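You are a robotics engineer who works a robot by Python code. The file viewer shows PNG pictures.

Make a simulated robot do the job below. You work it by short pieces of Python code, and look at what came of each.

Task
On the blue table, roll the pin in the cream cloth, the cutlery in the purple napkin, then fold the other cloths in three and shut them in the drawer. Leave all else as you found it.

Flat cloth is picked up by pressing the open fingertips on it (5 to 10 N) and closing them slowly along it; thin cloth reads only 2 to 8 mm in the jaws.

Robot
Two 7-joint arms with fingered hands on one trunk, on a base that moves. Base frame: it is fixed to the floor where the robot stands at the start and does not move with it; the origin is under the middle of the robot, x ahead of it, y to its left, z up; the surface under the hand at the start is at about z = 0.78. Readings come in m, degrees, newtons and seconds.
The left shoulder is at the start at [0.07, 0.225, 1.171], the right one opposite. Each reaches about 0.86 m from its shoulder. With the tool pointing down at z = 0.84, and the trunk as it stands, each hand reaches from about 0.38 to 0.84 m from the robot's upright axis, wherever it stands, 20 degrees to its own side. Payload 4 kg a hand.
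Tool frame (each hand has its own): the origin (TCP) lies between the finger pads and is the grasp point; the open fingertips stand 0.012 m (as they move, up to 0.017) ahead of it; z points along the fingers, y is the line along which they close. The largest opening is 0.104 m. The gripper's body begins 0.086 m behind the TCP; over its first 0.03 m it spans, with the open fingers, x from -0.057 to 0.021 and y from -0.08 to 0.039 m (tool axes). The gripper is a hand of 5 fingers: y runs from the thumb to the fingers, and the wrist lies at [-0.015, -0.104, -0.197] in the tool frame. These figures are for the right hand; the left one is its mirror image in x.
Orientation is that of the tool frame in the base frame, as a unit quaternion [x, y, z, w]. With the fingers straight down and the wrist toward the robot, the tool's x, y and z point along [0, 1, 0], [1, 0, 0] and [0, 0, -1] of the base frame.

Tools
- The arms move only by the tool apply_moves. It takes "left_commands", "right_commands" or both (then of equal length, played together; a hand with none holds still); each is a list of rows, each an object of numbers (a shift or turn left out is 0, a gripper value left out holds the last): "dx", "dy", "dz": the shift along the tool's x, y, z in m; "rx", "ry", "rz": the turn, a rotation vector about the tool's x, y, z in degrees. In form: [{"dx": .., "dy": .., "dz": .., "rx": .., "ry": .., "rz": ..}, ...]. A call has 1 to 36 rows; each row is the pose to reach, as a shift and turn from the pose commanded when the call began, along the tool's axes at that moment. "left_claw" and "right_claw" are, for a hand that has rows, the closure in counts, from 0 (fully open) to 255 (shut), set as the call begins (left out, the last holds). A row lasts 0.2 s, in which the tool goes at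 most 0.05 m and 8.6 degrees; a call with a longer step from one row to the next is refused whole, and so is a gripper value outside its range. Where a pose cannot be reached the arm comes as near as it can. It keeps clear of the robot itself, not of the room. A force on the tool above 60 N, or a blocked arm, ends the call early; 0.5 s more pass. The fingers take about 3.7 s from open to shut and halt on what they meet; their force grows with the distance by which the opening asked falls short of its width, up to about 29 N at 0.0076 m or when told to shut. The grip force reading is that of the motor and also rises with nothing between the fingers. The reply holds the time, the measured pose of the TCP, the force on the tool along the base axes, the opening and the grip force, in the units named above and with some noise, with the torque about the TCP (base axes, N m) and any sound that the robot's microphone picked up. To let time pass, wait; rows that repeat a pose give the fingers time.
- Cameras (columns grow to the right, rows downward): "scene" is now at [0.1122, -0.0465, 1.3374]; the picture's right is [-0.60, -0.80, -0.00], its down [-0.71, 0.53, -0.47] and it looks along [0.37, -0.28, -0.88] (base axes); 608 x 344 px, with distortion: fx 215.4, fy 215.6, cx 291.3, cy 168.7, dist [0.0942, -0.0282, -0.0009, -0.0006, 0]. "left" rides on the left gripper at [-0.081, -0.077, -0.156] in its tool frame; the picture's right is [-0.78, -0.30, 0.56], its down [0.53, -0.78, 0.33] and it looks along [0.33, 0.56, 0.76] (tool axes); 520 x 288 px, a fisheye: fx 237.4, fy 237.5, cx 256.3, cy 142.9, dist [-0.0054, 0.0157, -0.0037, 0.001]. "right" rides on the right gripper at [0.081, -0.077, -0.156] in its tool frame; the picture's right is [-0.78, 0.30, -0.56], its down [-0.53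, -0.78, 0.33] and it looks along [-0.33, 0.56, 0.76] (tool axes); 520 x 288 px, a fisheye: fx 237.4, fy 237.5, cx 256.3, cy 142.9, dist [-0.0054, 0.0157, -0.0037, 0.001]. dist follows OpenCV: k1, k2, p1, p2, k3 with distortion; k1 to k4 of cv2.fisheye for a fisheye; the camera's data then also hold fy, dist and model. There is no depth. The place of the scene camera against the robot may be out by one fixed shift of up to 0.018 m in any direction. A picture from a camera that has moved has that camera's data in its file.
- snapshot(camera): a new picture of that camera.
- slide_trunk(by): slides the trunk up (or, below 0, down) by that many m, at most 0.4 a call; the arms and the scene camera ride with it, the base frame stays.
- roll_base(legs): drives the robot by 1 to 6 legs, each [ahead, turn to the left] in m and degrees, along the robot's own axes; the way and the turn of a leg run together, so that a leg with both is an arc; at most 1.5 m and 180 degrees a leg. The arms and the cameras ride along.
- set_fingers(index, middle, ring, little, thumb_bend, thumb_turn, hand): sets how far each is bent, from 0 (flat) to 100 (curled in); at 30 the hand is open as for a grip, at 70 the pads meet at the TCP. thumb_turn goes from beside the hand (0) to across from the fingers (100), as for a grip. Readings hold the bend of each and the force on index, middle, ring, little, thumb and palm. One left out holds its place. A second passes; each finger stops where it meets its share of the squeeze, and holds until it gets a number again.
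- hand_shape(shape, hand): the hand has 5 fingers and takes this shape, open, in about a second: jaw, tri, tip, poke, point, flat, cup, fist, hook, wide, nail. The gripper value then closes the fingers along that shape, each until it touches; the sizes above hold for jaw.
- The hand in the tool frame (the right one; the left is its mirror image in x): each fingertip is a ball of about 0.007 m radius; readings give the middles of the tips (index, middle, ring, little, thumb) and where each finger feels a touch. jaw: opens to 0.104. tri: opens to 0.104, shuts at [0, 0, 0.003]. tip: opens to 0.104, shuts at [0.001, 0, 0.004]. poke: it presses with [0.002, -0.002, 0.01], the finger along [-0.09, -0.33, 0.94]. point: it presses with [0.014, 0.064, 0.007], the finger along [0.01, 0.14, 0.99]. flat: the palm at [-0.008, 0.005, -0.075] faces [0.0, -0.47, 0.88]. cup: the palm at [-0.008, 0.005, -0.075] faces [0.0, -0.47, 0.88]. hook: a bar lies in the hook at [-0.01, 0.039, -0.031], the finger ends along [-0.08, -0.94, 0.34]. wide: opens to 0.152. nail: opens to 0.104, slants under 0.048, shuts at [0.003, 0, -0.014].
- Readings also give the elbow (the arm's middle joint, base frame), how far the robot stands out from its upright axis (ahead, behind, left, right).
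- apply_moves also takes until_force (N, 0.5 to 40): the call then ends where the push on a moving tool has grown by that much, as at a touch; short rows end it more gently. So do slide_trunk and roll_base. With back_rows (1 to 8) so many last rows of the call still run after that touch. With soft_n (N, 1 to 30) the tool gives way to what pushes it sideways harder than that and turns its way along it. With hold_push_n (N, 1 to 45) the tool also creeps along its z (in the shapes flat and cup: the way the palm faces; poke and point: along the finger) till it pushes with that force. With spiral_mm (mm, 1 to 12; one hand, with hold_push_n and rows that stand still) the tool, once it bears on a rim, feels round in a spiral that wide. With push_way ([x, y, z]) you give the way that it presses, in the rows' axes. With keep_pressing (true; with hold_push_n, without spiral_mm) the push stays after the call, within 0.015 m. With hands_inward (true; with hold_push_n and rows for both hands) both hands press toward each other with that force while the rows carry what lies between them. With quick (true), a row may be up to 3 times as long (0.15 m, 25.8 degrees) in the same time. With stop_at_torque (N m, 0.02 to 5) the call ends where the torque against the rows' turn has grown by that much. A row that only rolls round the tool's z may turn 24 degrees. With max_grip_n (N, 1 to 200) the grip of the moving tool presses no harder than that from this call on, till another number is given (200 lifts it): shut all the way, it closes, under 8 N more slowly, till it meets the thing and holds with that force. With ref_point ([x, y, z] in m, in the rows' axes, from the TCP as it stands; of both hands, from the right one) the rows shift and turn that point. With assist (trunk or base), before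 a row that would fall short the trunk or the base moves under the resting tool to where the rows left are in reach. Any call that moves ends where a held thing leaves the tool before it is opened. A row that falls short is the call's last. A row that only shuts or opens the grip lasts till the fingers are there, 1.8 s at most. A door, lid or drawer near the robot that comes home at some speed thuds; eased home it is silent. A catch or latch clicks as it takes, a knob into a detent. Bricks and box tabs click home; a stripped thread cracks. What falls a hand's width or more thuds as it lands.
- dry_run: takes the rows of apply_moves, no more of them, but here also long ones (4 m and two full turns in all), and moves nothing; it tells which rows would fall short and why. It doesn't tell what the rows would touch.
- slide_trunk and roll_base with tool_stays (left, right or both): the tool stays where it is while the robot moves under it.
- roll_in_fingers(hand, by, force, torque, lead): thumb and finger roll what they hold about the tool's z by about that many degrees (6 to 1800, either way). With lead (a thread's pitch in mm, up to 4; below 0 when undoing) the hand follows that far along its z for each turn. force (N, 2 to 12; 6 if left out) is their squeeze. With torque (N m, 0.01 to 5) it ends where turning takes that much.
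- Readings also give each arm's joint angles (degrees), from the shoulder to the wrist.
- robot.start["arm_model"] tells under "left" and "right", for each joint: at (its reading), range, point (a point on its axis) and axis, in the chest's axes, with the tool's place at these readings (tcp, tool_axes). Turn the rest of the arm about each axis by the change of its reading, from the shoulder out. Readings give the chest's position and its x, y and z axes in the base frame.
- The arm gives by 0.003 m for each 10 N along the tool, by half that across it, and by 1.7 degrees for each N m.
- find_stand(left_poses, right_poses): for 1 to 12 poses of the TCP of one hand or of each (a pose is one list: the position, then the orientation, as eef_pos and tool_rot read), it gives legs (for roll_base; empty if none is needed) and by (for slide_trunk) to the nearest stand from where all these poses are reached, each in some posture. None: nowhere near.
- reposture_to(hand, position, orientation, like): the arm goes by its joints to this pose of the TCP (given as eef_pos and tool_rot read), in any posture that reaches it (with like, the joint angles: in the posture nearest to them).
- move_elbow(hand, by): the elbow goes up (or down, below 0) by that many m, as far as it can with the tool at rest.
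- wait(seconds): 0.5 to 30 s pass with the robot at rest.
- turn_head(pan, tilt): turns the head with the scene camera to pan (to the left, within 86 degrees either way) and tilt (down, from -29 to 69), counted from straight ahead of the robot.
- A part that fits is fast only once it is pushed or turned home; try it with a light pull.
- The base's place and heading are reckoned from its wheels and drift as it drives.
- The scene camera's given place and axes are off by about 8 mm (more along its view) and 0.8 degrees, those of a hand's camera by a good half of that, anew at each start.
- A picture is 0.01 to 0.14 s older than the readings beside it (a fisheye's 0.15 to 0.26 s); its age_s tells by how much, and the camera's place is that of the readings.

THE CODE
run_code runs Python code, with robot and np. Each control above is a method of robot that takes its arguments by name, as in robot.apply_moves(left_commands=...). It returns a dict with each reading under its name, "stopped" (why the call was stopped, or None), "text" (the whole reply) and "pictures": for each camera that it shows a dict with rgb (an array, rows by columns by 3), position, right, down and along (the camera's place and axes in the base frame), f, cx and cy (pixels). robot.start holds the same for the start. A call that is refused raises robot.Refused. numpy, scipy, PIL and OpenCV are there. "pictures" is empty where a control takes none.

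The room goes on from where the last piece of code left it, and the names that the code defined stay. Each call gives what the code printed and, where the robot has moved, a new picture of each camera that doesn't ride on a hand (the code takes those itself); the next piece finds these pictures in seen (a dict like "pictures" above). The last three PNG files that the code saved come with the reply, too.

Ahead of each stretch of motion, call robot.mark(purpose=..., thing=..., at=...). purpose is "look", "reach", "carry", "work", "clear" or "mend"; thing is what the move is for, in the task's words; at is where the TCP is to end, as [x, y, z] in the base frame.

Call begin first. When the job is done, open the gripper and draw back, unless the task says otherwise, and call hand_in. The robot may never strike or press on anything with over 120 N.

Request:
begin()

```text
The code runs in /workdir/runs/start0.
time_s: 0.0
left_eef_pos: [0.6068, -0.072, 1.1308]
left_tool_rot: [0.706, 0.708, 0.0, 0.0]
left_wrist_force: [0.0, 0.0, 0.0]
left_moment: [0.0, 0.0, 0.0]
left_opening: 0.1037
left_grasp_force: 0.2
left_shape: jaw
left_bend: [30.0, 30.0, 30.0, 30.0, 30.0, 97.0]
left_finger forces: [0.0, 0.1, 0.0, 0.0, 0.0, 0.0]
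left_fingertips: [[-0.0064, 0.0579, 0.0029], [0.0115, 0.0587, 0.0044], [0.0274, 0.0596, 0.0001], [0.0431, 0.0573, -0.0183], [0.0, -0.059, 0.0016]]
left_joint angles: [94.3, 0.2, -66.2, 72.6, 51.3, -99.3, 62.2]
left_elbow: [0.399, 0.208, 1.203]
right_eef_pos: [0.2785, -0.3416, 0.7998]
right_tool_rot: [0.707, 0.708, 0.0, 0.0]
right_wrist_force: [0.0, 0.0, 0.0]
right_moment: [0.0, 0.0, 0.0]
right_opening: 0.1037
right_grasp_force: 0.0
right_shape: jaw
right_bend: [30.0, 30.0, 30.0, 30.0, 30.0, 97.0]
right_finger forces: [0.0, 0.1, 0.1, 0.0, 0.0, 0.0]
right_fingertips: [[0.006, 0.0582, 0.003], [-0.0114, 0.0587, 0.0038], [-0.0278, 0.0588, 0.0], [-0.0433, 0.0571, -0.0189], [0.0002, -0.0586, 0.0029]]
right_joint angles: [-52.8, 35.3, 25.2, 143.1, 30.6, -57.3, 17.5]
right_elbow: [-0.129, -0.423, 0.996]
trunk travel left (down, up): [-0.666, 0.274]
robot x, y, heading: [0.0015, -0.0027, -0.0]
stands out: [0.68, 0.27, 0.31, 0.5]
chest position: [0.0001, -0.0002, 1.1705]
chest axes: [[1.0, 0.0, -0.0001], [0.0, 1.0, 0.0002], [0.0001, -0.0002, 1.0]]
head pan, tilt: [-36.7, 62.2]
at 0 s; pictures: scene
```

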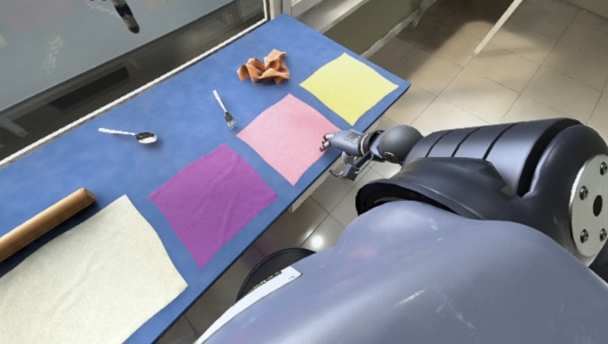

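```python
import json, os
from PIL import Image
print(robot.start.keys())
for k,v in robot.start.items():
    if k not in('pictures','text'): print(k, v)
p=robot.start['pictures']['scene']
print({k:v for k,v in p.items() if k!='rgb'})
Image.fromarray(p['rgb']).resize((1824,1032),Image.LANCZOS).save('s0.png')
print([m for m in dir(robot) if not m.startswith('_')])
```

```text
dict_keys(['stopped', 'text', 'time_s', 'left_eef_pos', 'left_tool_rot', 'left_wrist_force', 'left_moment', 'left_opening', 'left_grasp_force', 'left_shape', 'left_bend', 'left_finger forces', 'left_fingertips', 'left_joint angles', 'left_elbow', 'right_eef_pos', 'right_tool_rot', 'right_wrist_force', 'right_moment', 'right_opening', 'right_grasp_force', 'right_shape', 'right_bend', 'right_finger forces', 'right_fingertips', 'right_joint angles', 'right_elbow', 'trunk travel left (down, up)', 'robot x, y, heading', 'stands out', 'chest position', 'chest axes', 'head pan, tilt', 'pictures', 'arm_model'])
stopped None
time_s 0.0
left_eef_pos [0.6068, -0.072, 1.1308]
left_tool_rot [0.706, 0.708, 0.0, 0.0]
left_wrist_force [0.0, 0.0, 0.0]
left_moment [0.0, 0.0, 0.0]
left_opening 0.1037
left_grasp_force 0.2
left_shape jaw
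left_bend [30.0, 30.0, 30.0, 30.0, 30.0, 97.0]
left_finger forces [0.0, 0.1, 0.0, 0.0, 0.0, 0.0]
left_fingertips [[-0.0064, 0.0579, 0.0029], [0.0115, 0.0587, 0.0044], [0.0274, 0.0596, 0.0001], [0.0431, 0.0573, -0.0183], [0.0, -0.059, 0.0016]]
left_joint angles [94.3, 0.2, -66.2, 72.6, 51.3, -99.3, 62.2]
left_elbow [0.399, 0.208, 1.203]
right_eef_pos [0.2785, -0.3416, 0.7998]
right_tool_rot [0.707, 0.708, 0.0, 0.0]
right_wrist_force [0.0, 0.0, 0.0]
right_moment [0.0, 0.0, 0.0]
right_opening 0.1037
right_grasp_force 0.0
right_shape jaw
right_bend [30.0, 30.0, 30.0, 30.0, 30.0, 97.0]
right_finger forces [0.0, 0.1, 0.1, 0.0, 0.0, 0.0]
right_fingertips [[0.006, 0.0582, 0.003], [-0.0114, 0.0587, 0.0038], [-0.0278, 0.0588, 0.0], [-0.0433, 0.0571, -0.0189], [0.0002, -0.0586, 0.0029]]
right_joint angles [-52.8, 35.3, 25.2, 143.1, 30.6, -57.3, 17.5]
right_elbow [-0.129, -0.423, 0.996]
trunk travel left (down, up) [-0.666, 0.274]
robot x, y, heading [0.0015, -0.0027, -0.0]
stands out [0.68, 0.27, 0.31, 0.5]
chest position [0.0001, -0.0002, 1.1705]
chest axes [[1.0, 0.0, -0.0001], [0.0, 1.0, 0.0002], [0.0001, -0.0002, 1.0]]
head pan, tilt [-36.7, 62.2]
arm_model {'left': {'at': [94.27, 0.2, -66.2, 72.61, 51.29, -99.31, 62.16], 'range': [[-66.0, 170.0], [-23.0, 147.0], [-147.0, 147.0], [2.0, 144.0], [-164.0, 164.0], [-115.0, 115.0], [-172.0, 172.0]], 'point': [[0.0699, 0.1552, 0.0001], [0.0699, 0.2252, 0.0], [0.1686, 0.2255, 0.0074], [0.3984, 0.208, 0.0327], [0.4446, 0.1271, 0.072], [0.502, -0.0568, 0.1578], [0.5351, -0.0567, 0.1139]], 'axis': [[0.0, -1.0, 0.0002], [-0.0745, 0.0002, 0.9972], [-0.9972, -0.0035, -0.0745], [0.0696, -0.4037, -0.9122], [-0.2724, 0.872, -0.4067], [-0.7053, -0.4685, -0.5321], [-0.6018, -0.001, 0.7986]], 'slides': [False, False, False, False, False, False, False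], 'tcp': [0.6065, -0.0716, -0.0395], 'tool_axes': [[-0.0019, 1.0, -0.0002], [1.0, 0.0019, 0.0], [0.0, -0.0002, -1.0]]}, 'right': {'at': [-52.75, 35.34, 25.19, 143.1, 30.6, -57.34, 17.48], 'range': [[-66.0, 170.0], [-23.0, 147.0], [-147.0, 147.0], [2.0, 144.0], [-164.0, 164.0], [-115.0, 115.0], [-172.0, 172.0]], 'point': [[0.0699, -0.1548, 0.0001], [0.0699, -0.2248, 0.0001], [0.0056, -0.2821, -0.0488], [-0.1295, -0.4227, -0.1742], [-0.0296, -0.41, -0.1842], [0.174, -0.3564, -0.1732], [0.207, -0.3564, -0.2172]], 'axis': [[0.0, -1.0, 0.0002], [-0.6053, 0.0001, 0.796], [-0.6493, -0.5785, -0.4937], [0.1589, -0.7381, 0.6558], [0.9658, 0.254, 0.0519], [0.2411, -0.9535, 0.1811], [0.6016, 0.0004, -0.7988]], 'slides': [False, False, False, False, False, False, False], 'tcp': [0.2783, -0.3414, -0.3705], 'tool_axes': [[-0.0012, 1.0, -0.0004], [1.0, 0.0012, -0.0002], [-0.0002, -0.0004, -1.0]]}}
{'position': array([ 0.1122, -0.0465,  1.3374]), 'right': array([-5.978e-01, -8.017e-01, -1.000e-04]), 'down': array([-0.709 ,  0.5287, -0.4666]), 'along': array([ 0.3741, -0.2789, -0.8845]), 'f': 215.4, 'cx': 291.3, 'cy': 168.7, 'fy': 215.6, 'dist': array([ 0.0942, -0.0282, -0.0009, -0.0006,  0.    ]), 'model': 'radial', 'age_s': 0.129}
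['Refused', 'start']
at 0 s; pictures: s0.png
```

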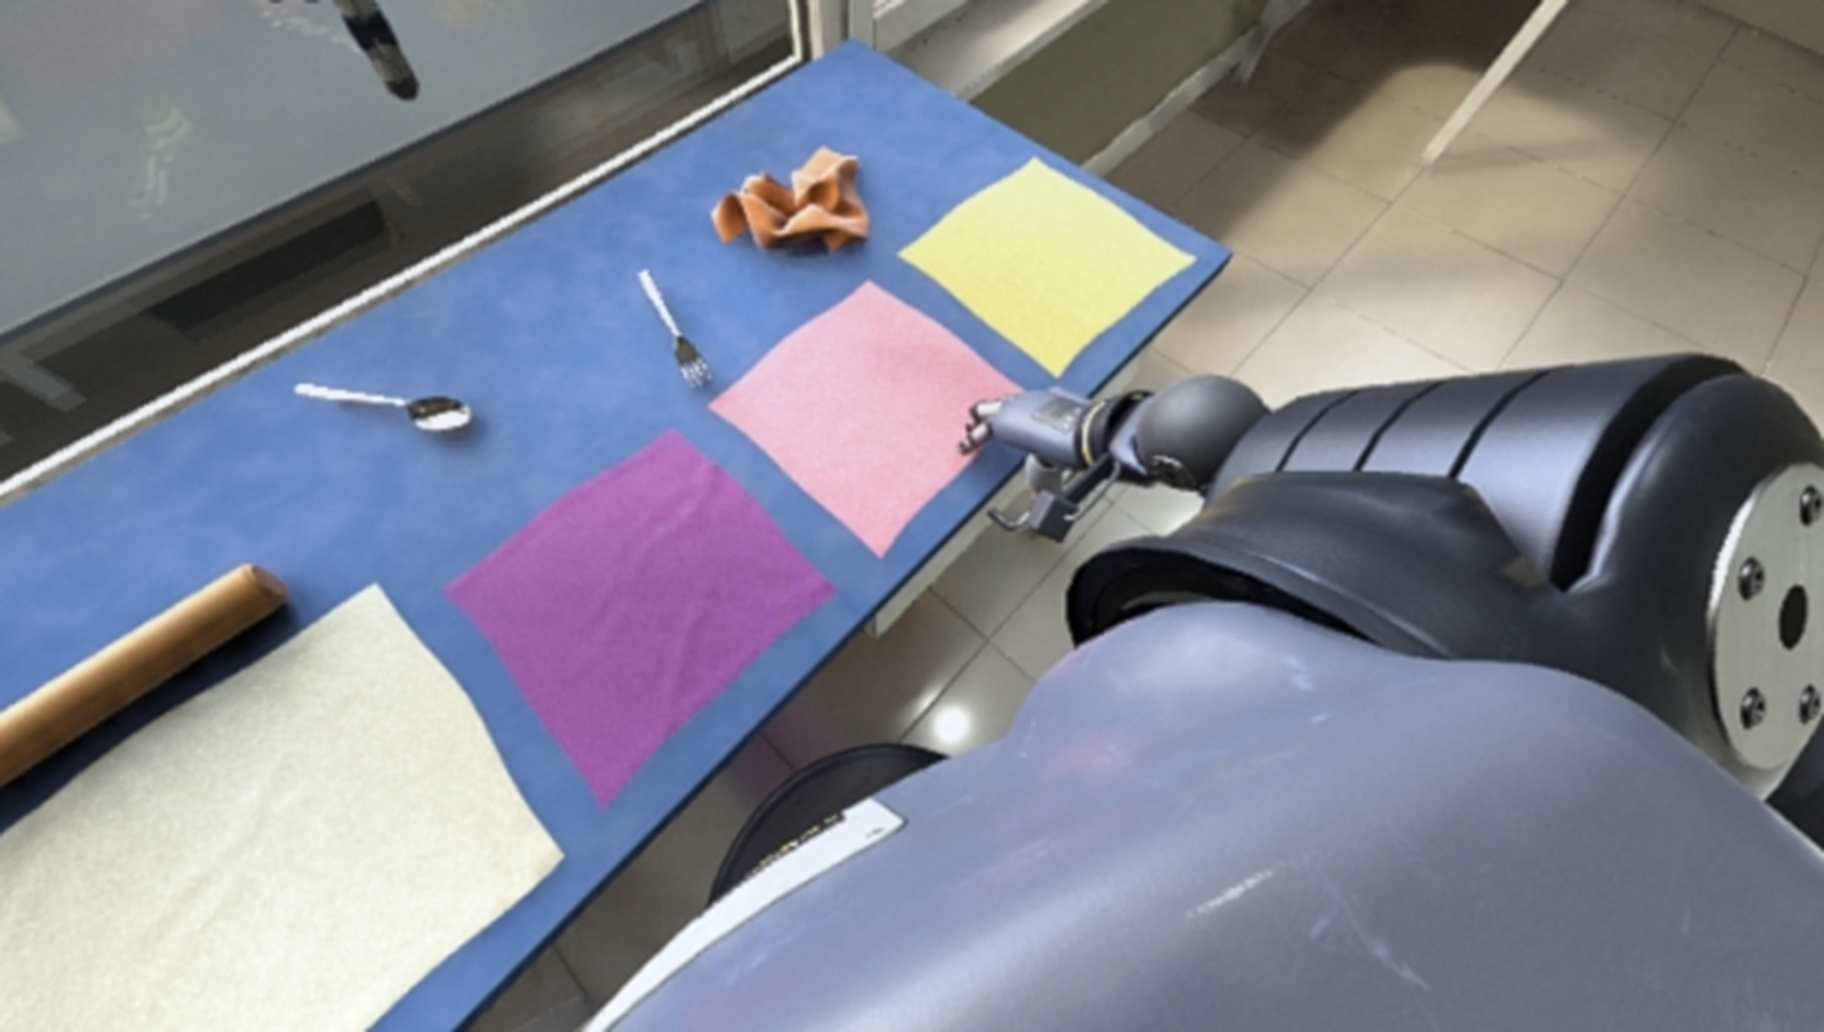

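```python
def save(p,name,s=3):
    im=Image.fromarray(p['rgb']); im.resize((im.width*s,im.height*s),Image.LANCZOS).save(name)
rl=robot.snapshot(camera='left'); rr=robot.snapshot(camera='right')
print(rl['text'])
pl=rl['pictures']['left']; pr=rr['pictures']['right']
save(pl,'l0.png'); save(pr,'r0.png')
print({k:v for k,v in pl.items() if k!='rgb'})
print({k:v for k,v in pr.items() if k!='rgb'})
```

```text
taken
{'position': array([ 0.5288, -0.1532,  1.2862]), 'right': array([-0.2953, -0.7769, -0.556 ]), 'down': array([-0.7777,  0.5335, -0.3324]), 'along': array([ 0.5549,  0.3342, -0.7618]), 'f': 237.4, 'cx': 256.3, 'cy': 142.9, 'fy': 237.5, 'dist': array([-0.0054,  0.0157, -0.0037,  0.001 ]), 'model': 'fisheye', 'age_s': 0.242}
{'position': array([ 0.2009, -0.2598,  0.9551]), 'right': array([ 0.2972, -0.7751,  0.5575]), 'down': array([-0.7765, -0.536 , -0.3311]), 'along': array([ 0.5555, -0.3345, -0.7613]), 'f': 237.4, 'cx': 256.3, 'cy': 142.9, 'fy': 237.5, 'dist': array([-0.0054,  0.0157, -0.0037,  0.001 ]), 'model': 'fisheye', 'age_s': 0.206}
at 0 s; pictures: l0.png, r0.png
```

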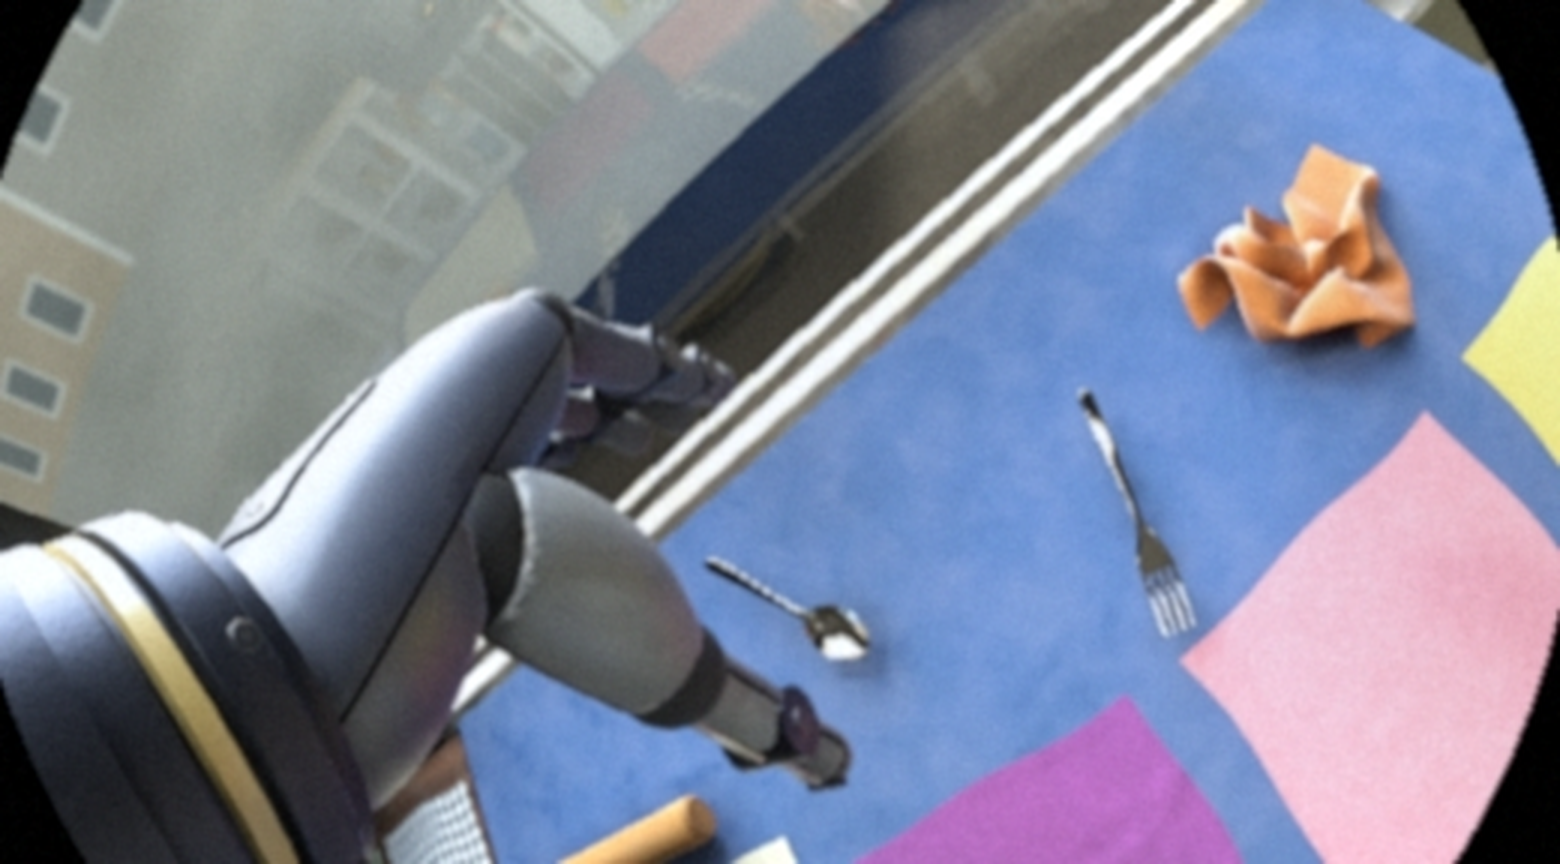

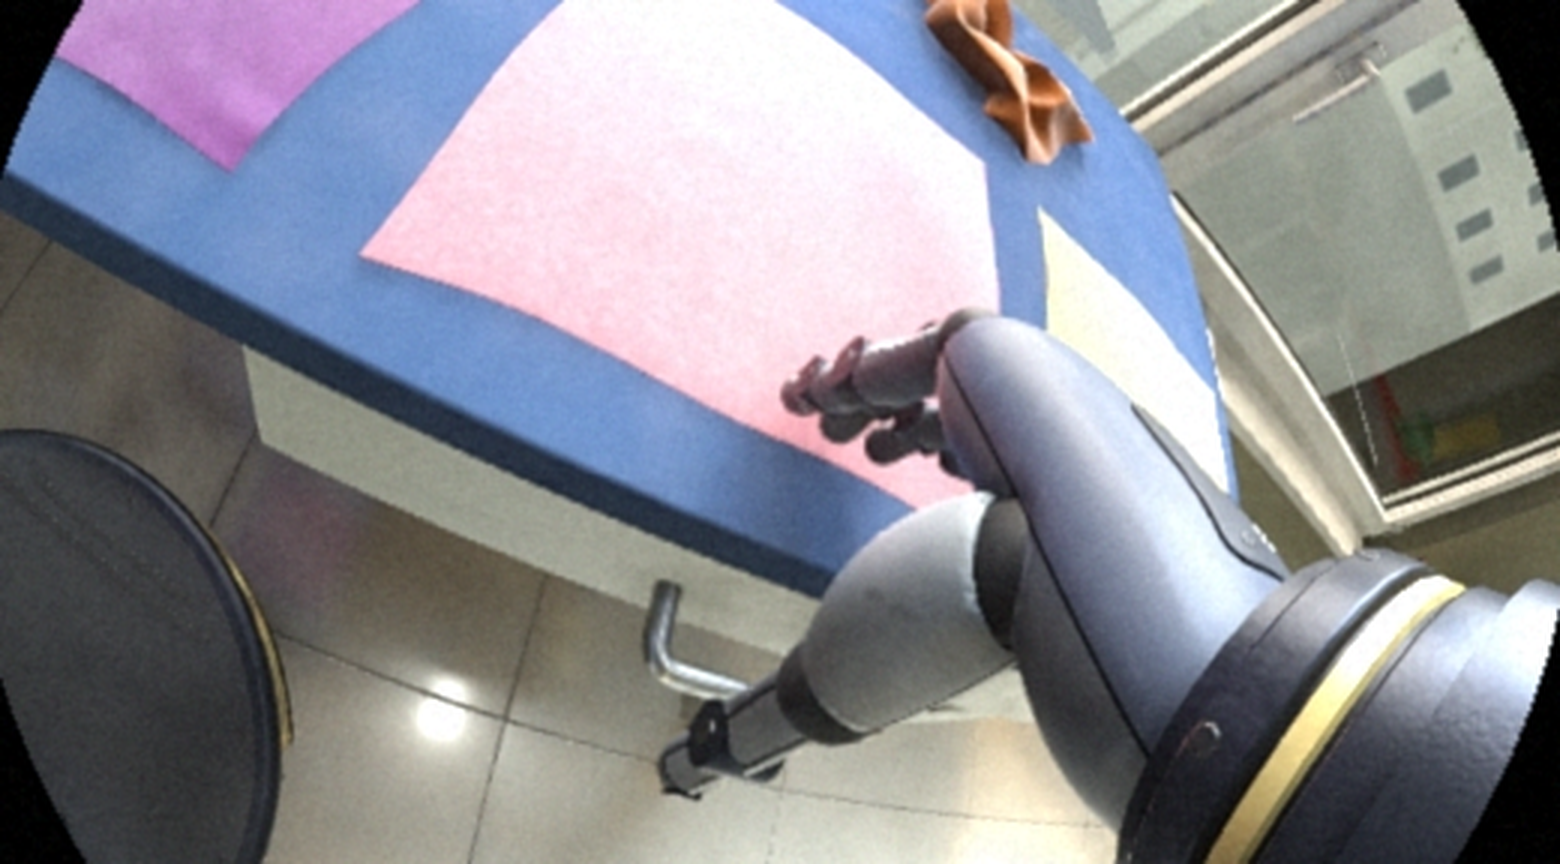

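```python
p0=robot.start['pictures']['scene']
robot.mark(purpose='look',thing='blue table',at=[0.6068,-0.072,1.1308])
r=robot.turn_head(pan=25,tilt=55)
print(r['text'])
p1=r['pictures']['scene'] if r['pictures'] else robot.snapshot(camera='scene')['pictures']['scene']
save(p1,'s1.png')
print({k:v for k,v in p1.items() if k!='rgb'})
```

```text
time_s: 1.7
left_eef_pos: [0.6068, -0.072, 1.1308]
left_tool_rot: [0.706, 0.708, 0.0, 0.0]
left_wrist_force: [0.0, 0.1, 0.1]
left_moment: [-0.01, 0.0, -0.01]
left_opening: 0.1037
left_grasp_force: 0.1
left_shape: jaw
left_bend: [30.0, 30.0, 30.0, 30.0, 30.0, 97.0]
left_finger forces: [0.1, 0.0, 0.1, 0.1, 0.1, 0.0]
left_fingertips: [[-0.0064, 0.0579, 0.0029], [0.0115, 0.0587, 0.0044], [0.0274, 0.0596, 0.0001], [0.0431, 0.0573, -0.0183], [0.0, -0.059, 0.0016]]
left_joint angles: [94.3, 0.2, -66.2, 72.6, 51.3, -99.3, 62.2]
left_elbow: [0.399, 0.208, 1.203]
right_eef_pos: [0.2785, -0.3416, 0.7998]
right_tool_rot: [0.707, 0.708, 0.0, 0.0]
right_wrist_force: [-0.1, 0.0, 0.0]
right_moment: [-0.01, -0.01, 0.01]
right_opening: 0.1037
right_grasp_force: 0.1
right_shape: jaw
right_bend: [30.0, 30.0, 30.0, 30.0, 30.0, 97.0]
right_finger forces: [0.0, 0.1, 0.0, 0.0, 0.0, 0.0]
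right_fingertips: [[0.006, 0.0582, 0.003], [-0.0114, 0.0587, 0.0038], [-0.0278, 0.0588, 0.0], [-0.0433, 0.0571, -0.0189], [0.0002, -0.0586, 0.0029]]
right_joint angles: [-52.8, 35.3, 25.2, 143.1, 30.6, -57.3, 17.5]
right_elbow: [-0.129, -0.423, 0.996]
trunk travel left (down, up): [-0.666, 0.274]
robot x, y, heading: [0.0015, -0.0027, -0.0]
stands out: [0.68, 0.27, 0.31, 0.5]
chest position: [0.0001, -0.0002, 1.1705]
chest axes: [[1.0, 0.0, -0.0001], [0.0, 1.0, 0.0002], [0.0001, -0.0002, 1.0]]
head pan, tilt: [24.9, 54.9]
{'position': array([0.1305, 0.037 , 1.348 ]), 'right': array([ 4.212e-01, -9.069e-01, -2.000e-04]), 'down': array([-0.7421, -0.3446, -0.5749]), 'along': array([ 0.5213,  0.2423, -0.8182]), 'f': 215.4, 'cx': 291.3, 'cy': 168.7, 'fy': 215.6, 'dist': array([ 0.0942, -0.0282, -0.0009, -0.0006,  0.    ]), 'model': 'radial', 'age_s': 0.122}
at 2 s; pictures: scene, s1.png
```

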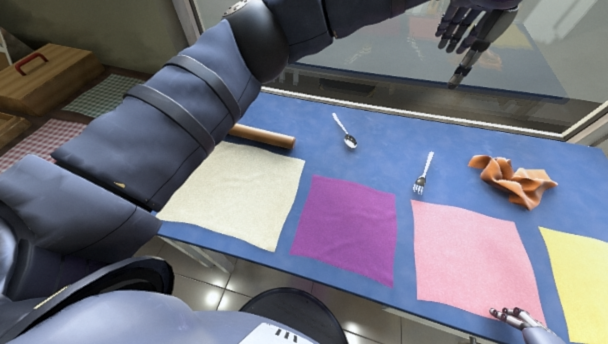

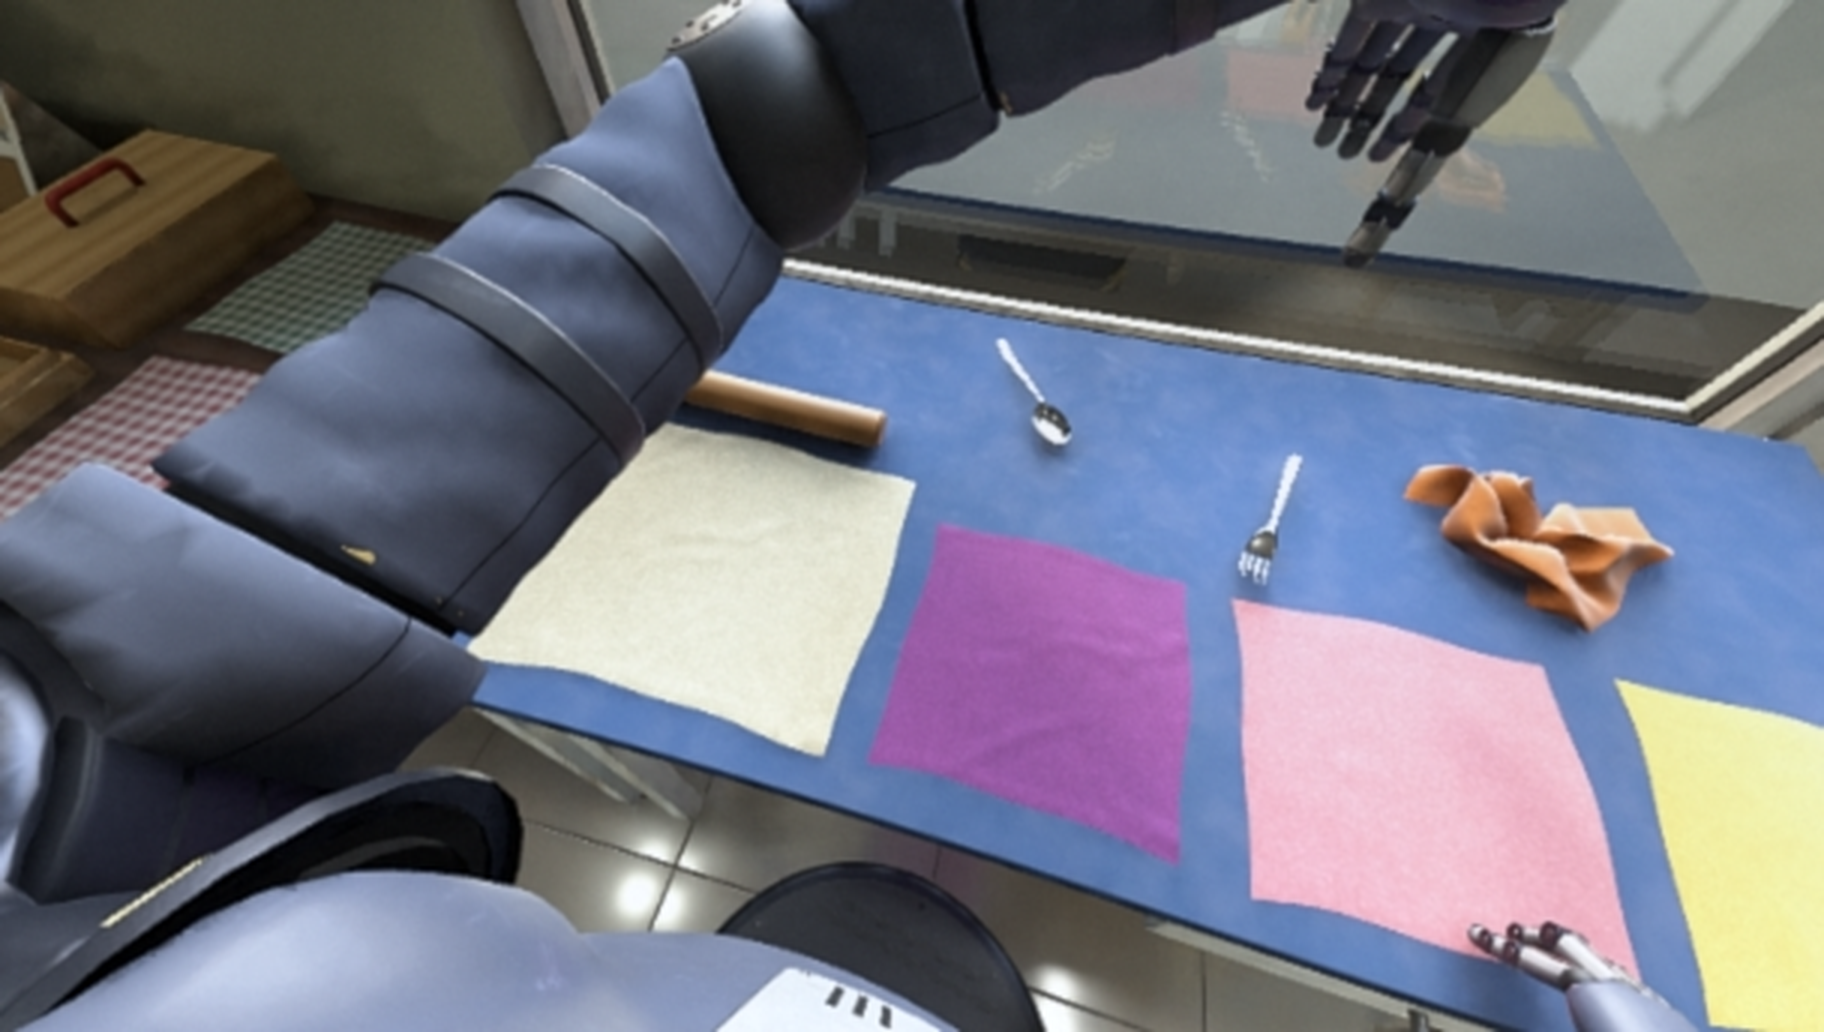

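```python
import cv2
from scipy.spatial.transform import Rotation as R
def cam_R(p): return np.array([p['right'],p['down'],p['along']],float)
def K(p): return np.array([[p['f'],0,p['cx']],[0,p.get('fy',p['f']),p['cy']],[0,0,1]],float)
def ray(p,uv):
    uv=np.array(uv,float).reshape(-1,1,2)
    if p.get('model')=='fisheye':
        k=p['dist']; x=(uv[:,0,0]-p['cx'])/p['f']; y=(uv[:,0,1]-p['cy'])/p['fy']
        td=np.hypot(x,y); t=td.copy()
        for _ in range(20): t=td/(1+k[0]*t**2+k[1]*t**4+k[2]*t**6+k[3]*t**8)
        s=np.sin(t)/np.maximum(td,1e-9)
        d=np.stack([x*s,y*s,np.cos(t)],1)
    else:
        n=cv2.undistortPointsIter(uv,K(p),np.array(p['dist'],float),None,None,(cv2.TERM_CRITERIA_COUNT,50,0))[:,0]
        d=np.c_[n,np.ones(len(n))]
    d=d@cam_R(p); return d/np.linalg.norm(d,axis=1)[:,None]
def proj(p,X):
    X=np.array(X,float).reshape(-1,3); c=(X-p['position'])@cam_R(p).T
    k=p['dist']
    if p.get('model')=='fisheye':
        r=np.hypot(c[:,0],c[:,1]); t=np.arctan2(r,c[:,2]); td=t*(1+k[0]*t**2+k[1]*t**4+k[2]*t**6+k[3]*t**8)
        x=c[:,0]/np.maximum(r,1e-9)*td; y=c[:,1]/np.maximum(r,1e-9)*td
        bad=t>1.5
    else:
        z=np.maximum(c[:,2],1e-6); a=c[:,0]/z; b=c[:,1]/z; r2=a*a+b*b
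        f=1+k[0]*r2+k[1]*r2**2+k[4]*r2**3
        x=a*f+2*k[2]*a*b+k[3]*(r2+2*a*a); y=b*f+k[2]*(r2+2*b*b)+2*k[3]*a*b
        bad=(c[:,2]<0.01)|(r2>3.2)
    uv=np.stack([x*p['f']+p['cx'],y*p['fy']+p['cy']],1); uv[bad]=-1000
    return uv
def onz(p,uv,z):
    d=ray(p,uv); o=np.array(p['position']); t=(z-o[2])/d[:,2]; return o+d*t[:,None]
def tri(obs):
    A=np.zeros((3,3)); b=np.zeros(3)
    for p,uv in obs:
        d=ray(p,uv)[0]; M=np.eye(3)-np.outer(d,d); A+=M; b+=M@np.array(p['position'])
    X=np.linalg.solve(A,b)
    return X,[float(np.linalg.norm(np.cross(X-p['position'],ray(p,uv)[0]))) for p,uv in obs]
def u3(u,v,s=3): return ((u+.5)/s-.5,(v+.5)/s-.5)
def ortho(p,z,x0=0.15,x1=0.95,y0=-1.0,y1=0.8,res=0.001,name=None,grid=0.05):
    xs=np.arange(x1,x0,-res); ys=np.arange(y1,y0,-res)
    Y,X=np.meshgrid(ys,xs); P=np.stack([X.ravel(),Y.ravel(),np.full(X.size,z)],1)
    uv=proj(p,P).reshape(len(xs),len(ys),2).astype(np.float32)
    im=cv2.remap(np.ascontiguousarray(p['rgb']),uv[...,0],uv[...,1],cv2.INTER_CUBIC)
    raw=im.copy()
    if grid:
        ov=im.copy()
        for x in np.arange(np.ceil(x0/grid)*grid,x1,grid):
            r=int(round((x1-x)/res)); cv2.line(ov,(0,r),(im.shape[1],r),(255,255,255),1)
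        for y in np.arange(np.ceil(y0/grid)*grid,y1,grid):
            c=int(round((y1-y)/res)); cv2.line(ov,(c,0),(c,im.shape[0]),(255,255,255),1)
        im=cv2.addWeighted(im,0.75,ov,0.25,0)
        for x in np.arange(np.ceil(x0/grid)*grid,x1,grid):
            r=int(round((x1-x)/res)); cv2.putText(im,'%.2f'%x,(2,r+4),0,0.42,(255,255,0),1,cv2.LINE_AA)
        for y in np.arange(np.ceil(y0/grid)*grid,y1,grid):
            c=int(round((y1-y)/res)); cv2.putText(im,'%.2f'%y,(c-16,12),0,0.38,(255,255,0),1,cv2.LINE_AA)
    if name: Image.fromarray(im).save(name)
    return raw
np.set_printoptions(precision=4,suppress=True,linewidth=160)
pts={'pink_nl':[(p0,u3(880,558)),(p1,u3(1252,897)),(pr,u3(360,257))],
'purple_nr':[(p0,u3(836,593)),(p1,u3(1178,864)),(pr,u3(232,173))],
'pink_fl':[(p0,u3(709,406)),(p1,u3(1232,600)),(pl,u3(1181,661))],
'pink_fr':[(p0,u3(869,280)),(p1,u3(1543,666)),(pl,u3(1426,409)),(pr,u3(985,163))],
'yel_fl':[(p0,u3(899,255)),(p1,u3(1616,679)),(pl,u3(1462,356)),(pr,u3(1040,205))],
'purple_fr':[(p0,u3(674,429)),(p1,u3(1186,584)),(pl,u3(1128,696))],
'cream_fr':[(p0,u3(376,583)),(p1,u3(915,483)),(pl,u3(783,838))]}
for k,o in pts.items():
    X,e=tri(o); print(k,X,np.round(e,4)); 
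    for p,uv in o: print('    ',onz(p,uv,0.78)[0])
ortho(p0,0.78,name='o0.png'); ortho(p1,0.78,name='o1.png');
```

```text
pink_nl [ 0.3033 -0.1984  0.7651] [0.0036 0.006  0.0028]
     [ 0.302  -0.1939  0.78  ]
     [ 0.2929 -0.1913  0.78  ]
     [ 0.2979 -0.2041  0.78  ]
purple_nr [ 0.3008 -0.1453  0.7645] [0.0031 0.0056 0.0033]
     [ 0.2983 -0.1411  0.78  ]
     [ 0.2906 -0.1405  0.78  ]
     [ 0.2958 -0.1553  0.78  ]
pink_fl [ 0.5506 -0.1525  0.7709] [0.005  0.0054 0.0038]
     [ 0.5487 -0.1541  0.78  ]
     [ 0.5375 -0.1493  0.78  ]
     [ 0.5517 -0.1491  0.78  ]
pink_fr [ 0.5985 -0.4044  0.7695] [0.0043 0.0055 0.0049 0.0082]
     [ 0.5947 -0.3976  0.78  ]
     [ 0.5834 -0.3922  0.78  ]
     [ 0.598  -0.3942  0.78  ]
     [ 0.5829 -0.4061  0.78  ]
yel_fl [ 0.6103 -0.457   0.7706] [0.0029 0.0054 0.0055 0.0076]
     [ 0.6058 -0.4509  0.78  ]
     [ 0.5958 -0.4446  0.78  ]
     [ 0.6108 -0.4458  0.78  ]
     [ 0.598  -0.4575  0.78  ]
purple_fr [ 0.5472 -0.1093  0.7723] [0.0033 0.0041 0.0038]
     [ 0.5444 -0.1107  0.78  ]
     [ 0.5369 -0.1081  0.78  ]
     [ 0.5484 -0.1065  0.78  ]
cream_fr [0.5503 0.1812 0.7764] [0.005  0.006  0.0066]
     [0.5499 0.1754 0.78  ]
     [0.5404 0.1788 0.78  ]
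     [0.5528 0.1863 0.78  ]
at 2 s; pictures: o0.png, o1.png
```

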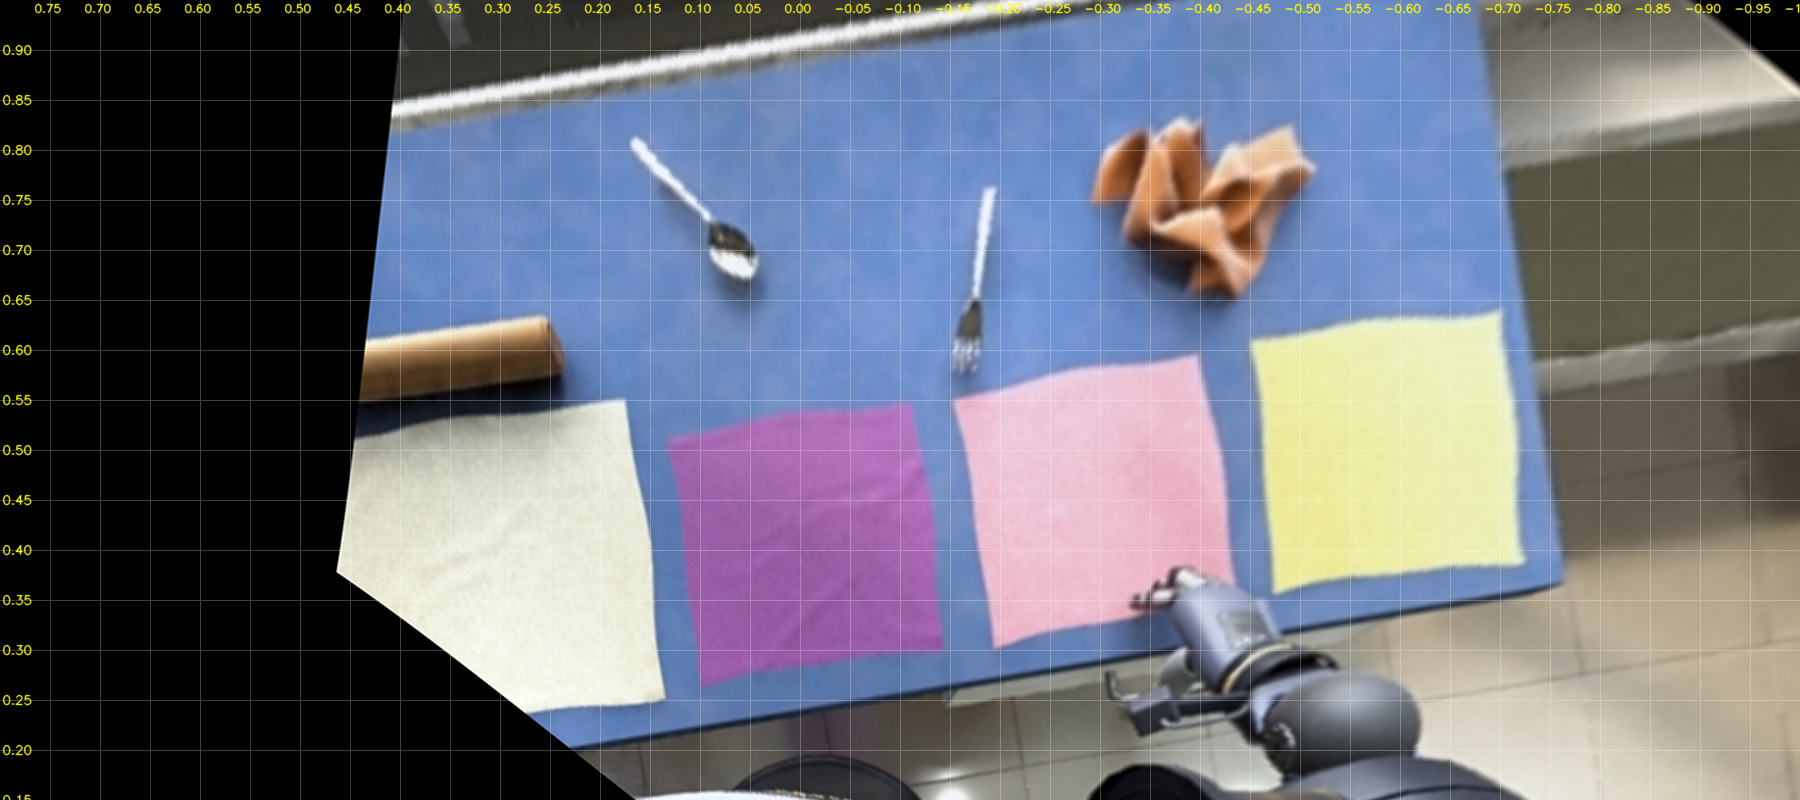

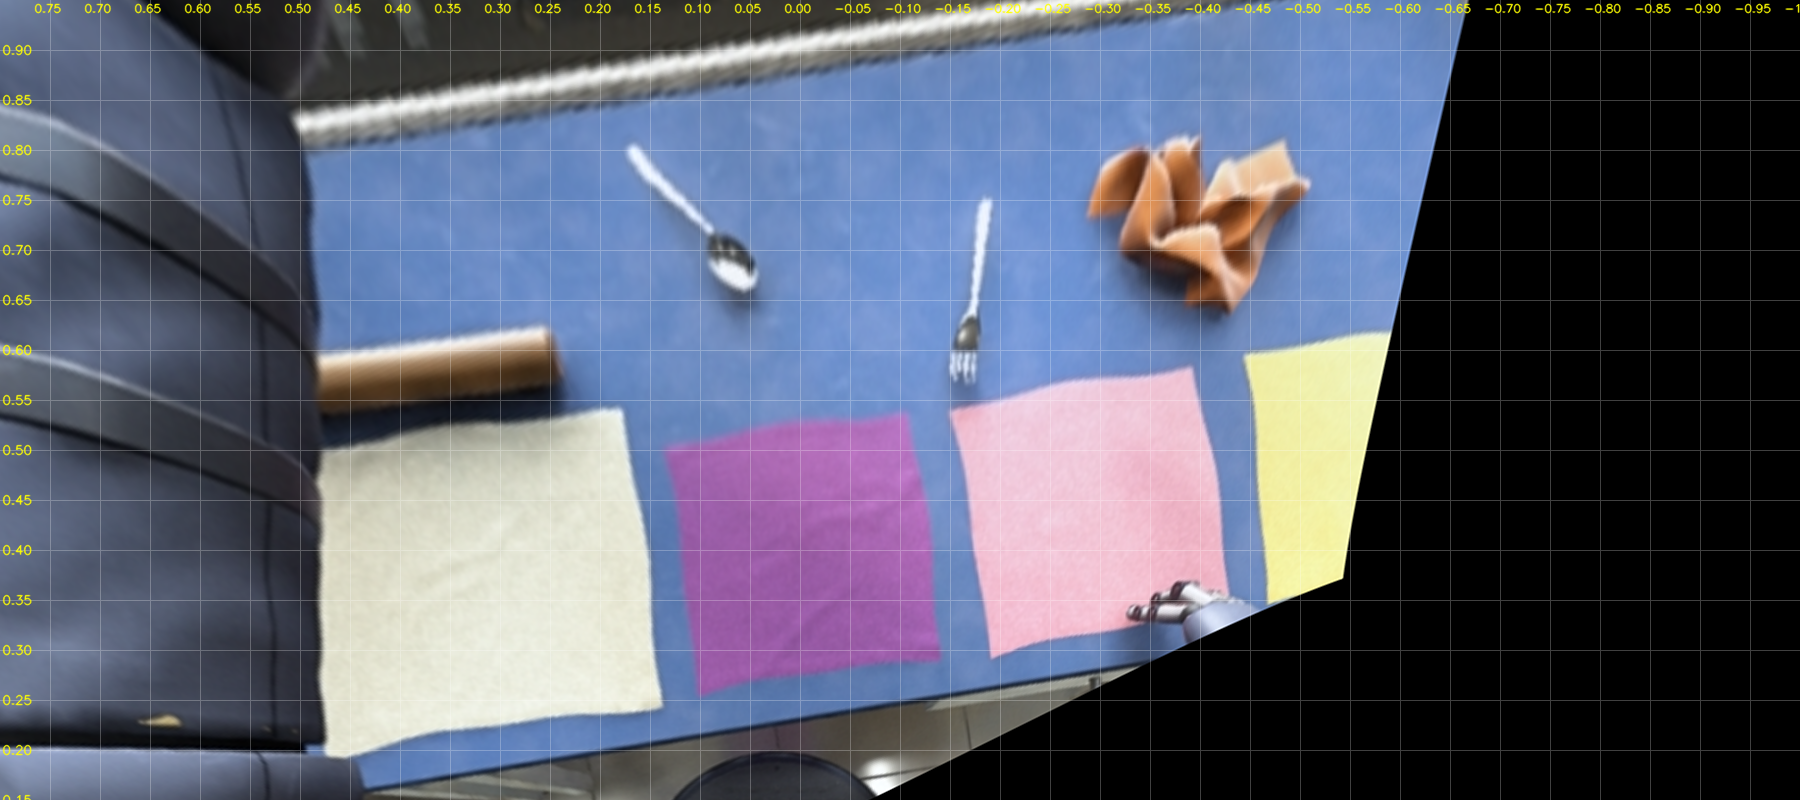

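```python
import time,datetime
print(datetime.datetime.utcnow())
robot.mark(purpose='look',thing='floor beside and behind the robot',at=[0.2785,-0.3416,0.7998])
r=robot.turn_head(pan=-85,tilt=35)
p2=r['pictures']['scene']; save(p2,'s2.png')
print({k:v for k,v in p2.items() if k!='rgb'})
```

```text
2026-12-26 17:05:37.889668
Traceback (most recent call last):
  File "code5", line 6, in <module>
    p2=r['pictures']['scene']; save(p2,'s2.png')
       ~~~~~~~~~~~~~^^^^^^^^^
KeyError: 'scene'
at 4 s; pictures: scene
```

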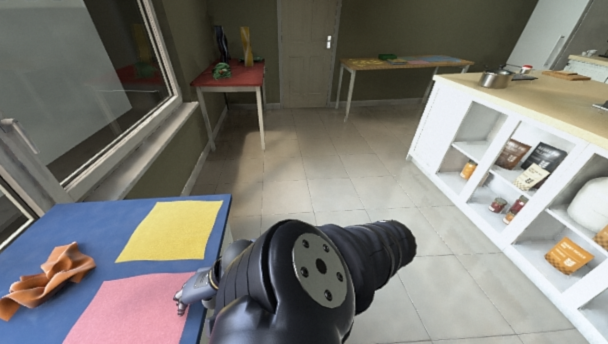

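```python
p2=seen['scene']; save(p2,'s2.png')
print({k:v for k,v in p2.items() if k!='rgb'})
print(onz(p2,[(406,159),(590,343),(500,252)],0.0))
print(onz(p2,[(432,76),(607,122)],0.9))
ortho(p2,0.0,x0=-2,x1=1.2,y0=-3,y1=0.5,res=0.004,name='o2.png',grid=0.25);
AM=robot.start['arm_model']
def fk(side,q):
    m=AM[side]; T=np.eye(4); pts=[]
    for i in range(7):
        a=np.array(m['axis'][i]); a/=np.linalg.norm(a); p=np.array(m['point'][i])
        pts.append(T[:3,:3]@p+T[:3,3])
        Rm=R.from_rotvec(a*np.radians(q[i]-m['at'][i])).as_matrix()
        Ti=np.eye(4); Ti[:3,:3]=Rm; Ti[:3,3]=p-Rm@p; T=T@Ti
    return T[:3,:3]@np.array(m['tcp'])+T[:3,3], T[:3,:3]@np.array(m['tool_axes']).T, np.array(pts)
for s in('left','right'):
    p,Rm,pts_=fk(s,[0,0,0,0,0,0,0]); print(s,p,'\n',Rm,'\n',pts_)
```

```text
{'position': array([ 0.0597, -0.1113,  1.3832]), 'right': array([-0.9963, -0.0855,  0.0001]), 'down': array([-0.0491,  0.5705, -0.8198]), 'along': array([ 0.0701, -0.8168, -0.5726]), 'f': 215.4, 'cx': 291.3, 'cy': 168.7, 'fy': 215.6, 'dist': array([ 0.0942, -0.0282, -0.0009, -0.0006,  0.    ]), 'model': 'radial', 'age_s': 0.111}
[[-1.091  -2.3954  0.    ]
 [-1.4035 -0.6828  0.    ]
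 [-1.3002 -1.202   0.    ]]
[[-1.0357 -2.3805  0.9   ]
 [-1.4516 -1.3494  0.9   ]]
left [ 0.0346  0.21   -0.8603] 
 [[ 0.0001  0.7987 -0.6018]
 [ 1.     -0.0002 -0.0001]
 [-0.0002 -0.6018 -0.7987]] 
 [[ 0.0699  0.1552  0.0001]
 [ 0.0698  0.2252  0.0001]
 [ 0.0698  0.2251 -0.0989]
 [ 0.0899  0.2251 -0.3299]
 [ 0.0699  0.2251 -0.429 ]
 [ 0.0699  0.225  -0.6399]
 [ 0.0699  0.225  -0.6949]]
right [ 0.0346 -0.2099 -0.8603] 
 [[ 0.      0.7987 -0.6017]
 [ 1.     -0.0001 -0.    ]
 [-0.0001 -0.6017 -0.7987]] 
 [[ 0.0699 -0.1548  0.0001]
 [ 0.0699 -0.2248  0.0001]
 [ 0.0699 -0.2248 -0.0989]
 [ 0.0899 -0.2249 -0.3299]
 [ 0.0698 -0.2249 -0.4291]
 [ 0.0699 -0.2249 -0.6399]
 [ 0.0698 -0.2249 -0.6949]]
at 4 s; pictures: s2.png, o2.png
```

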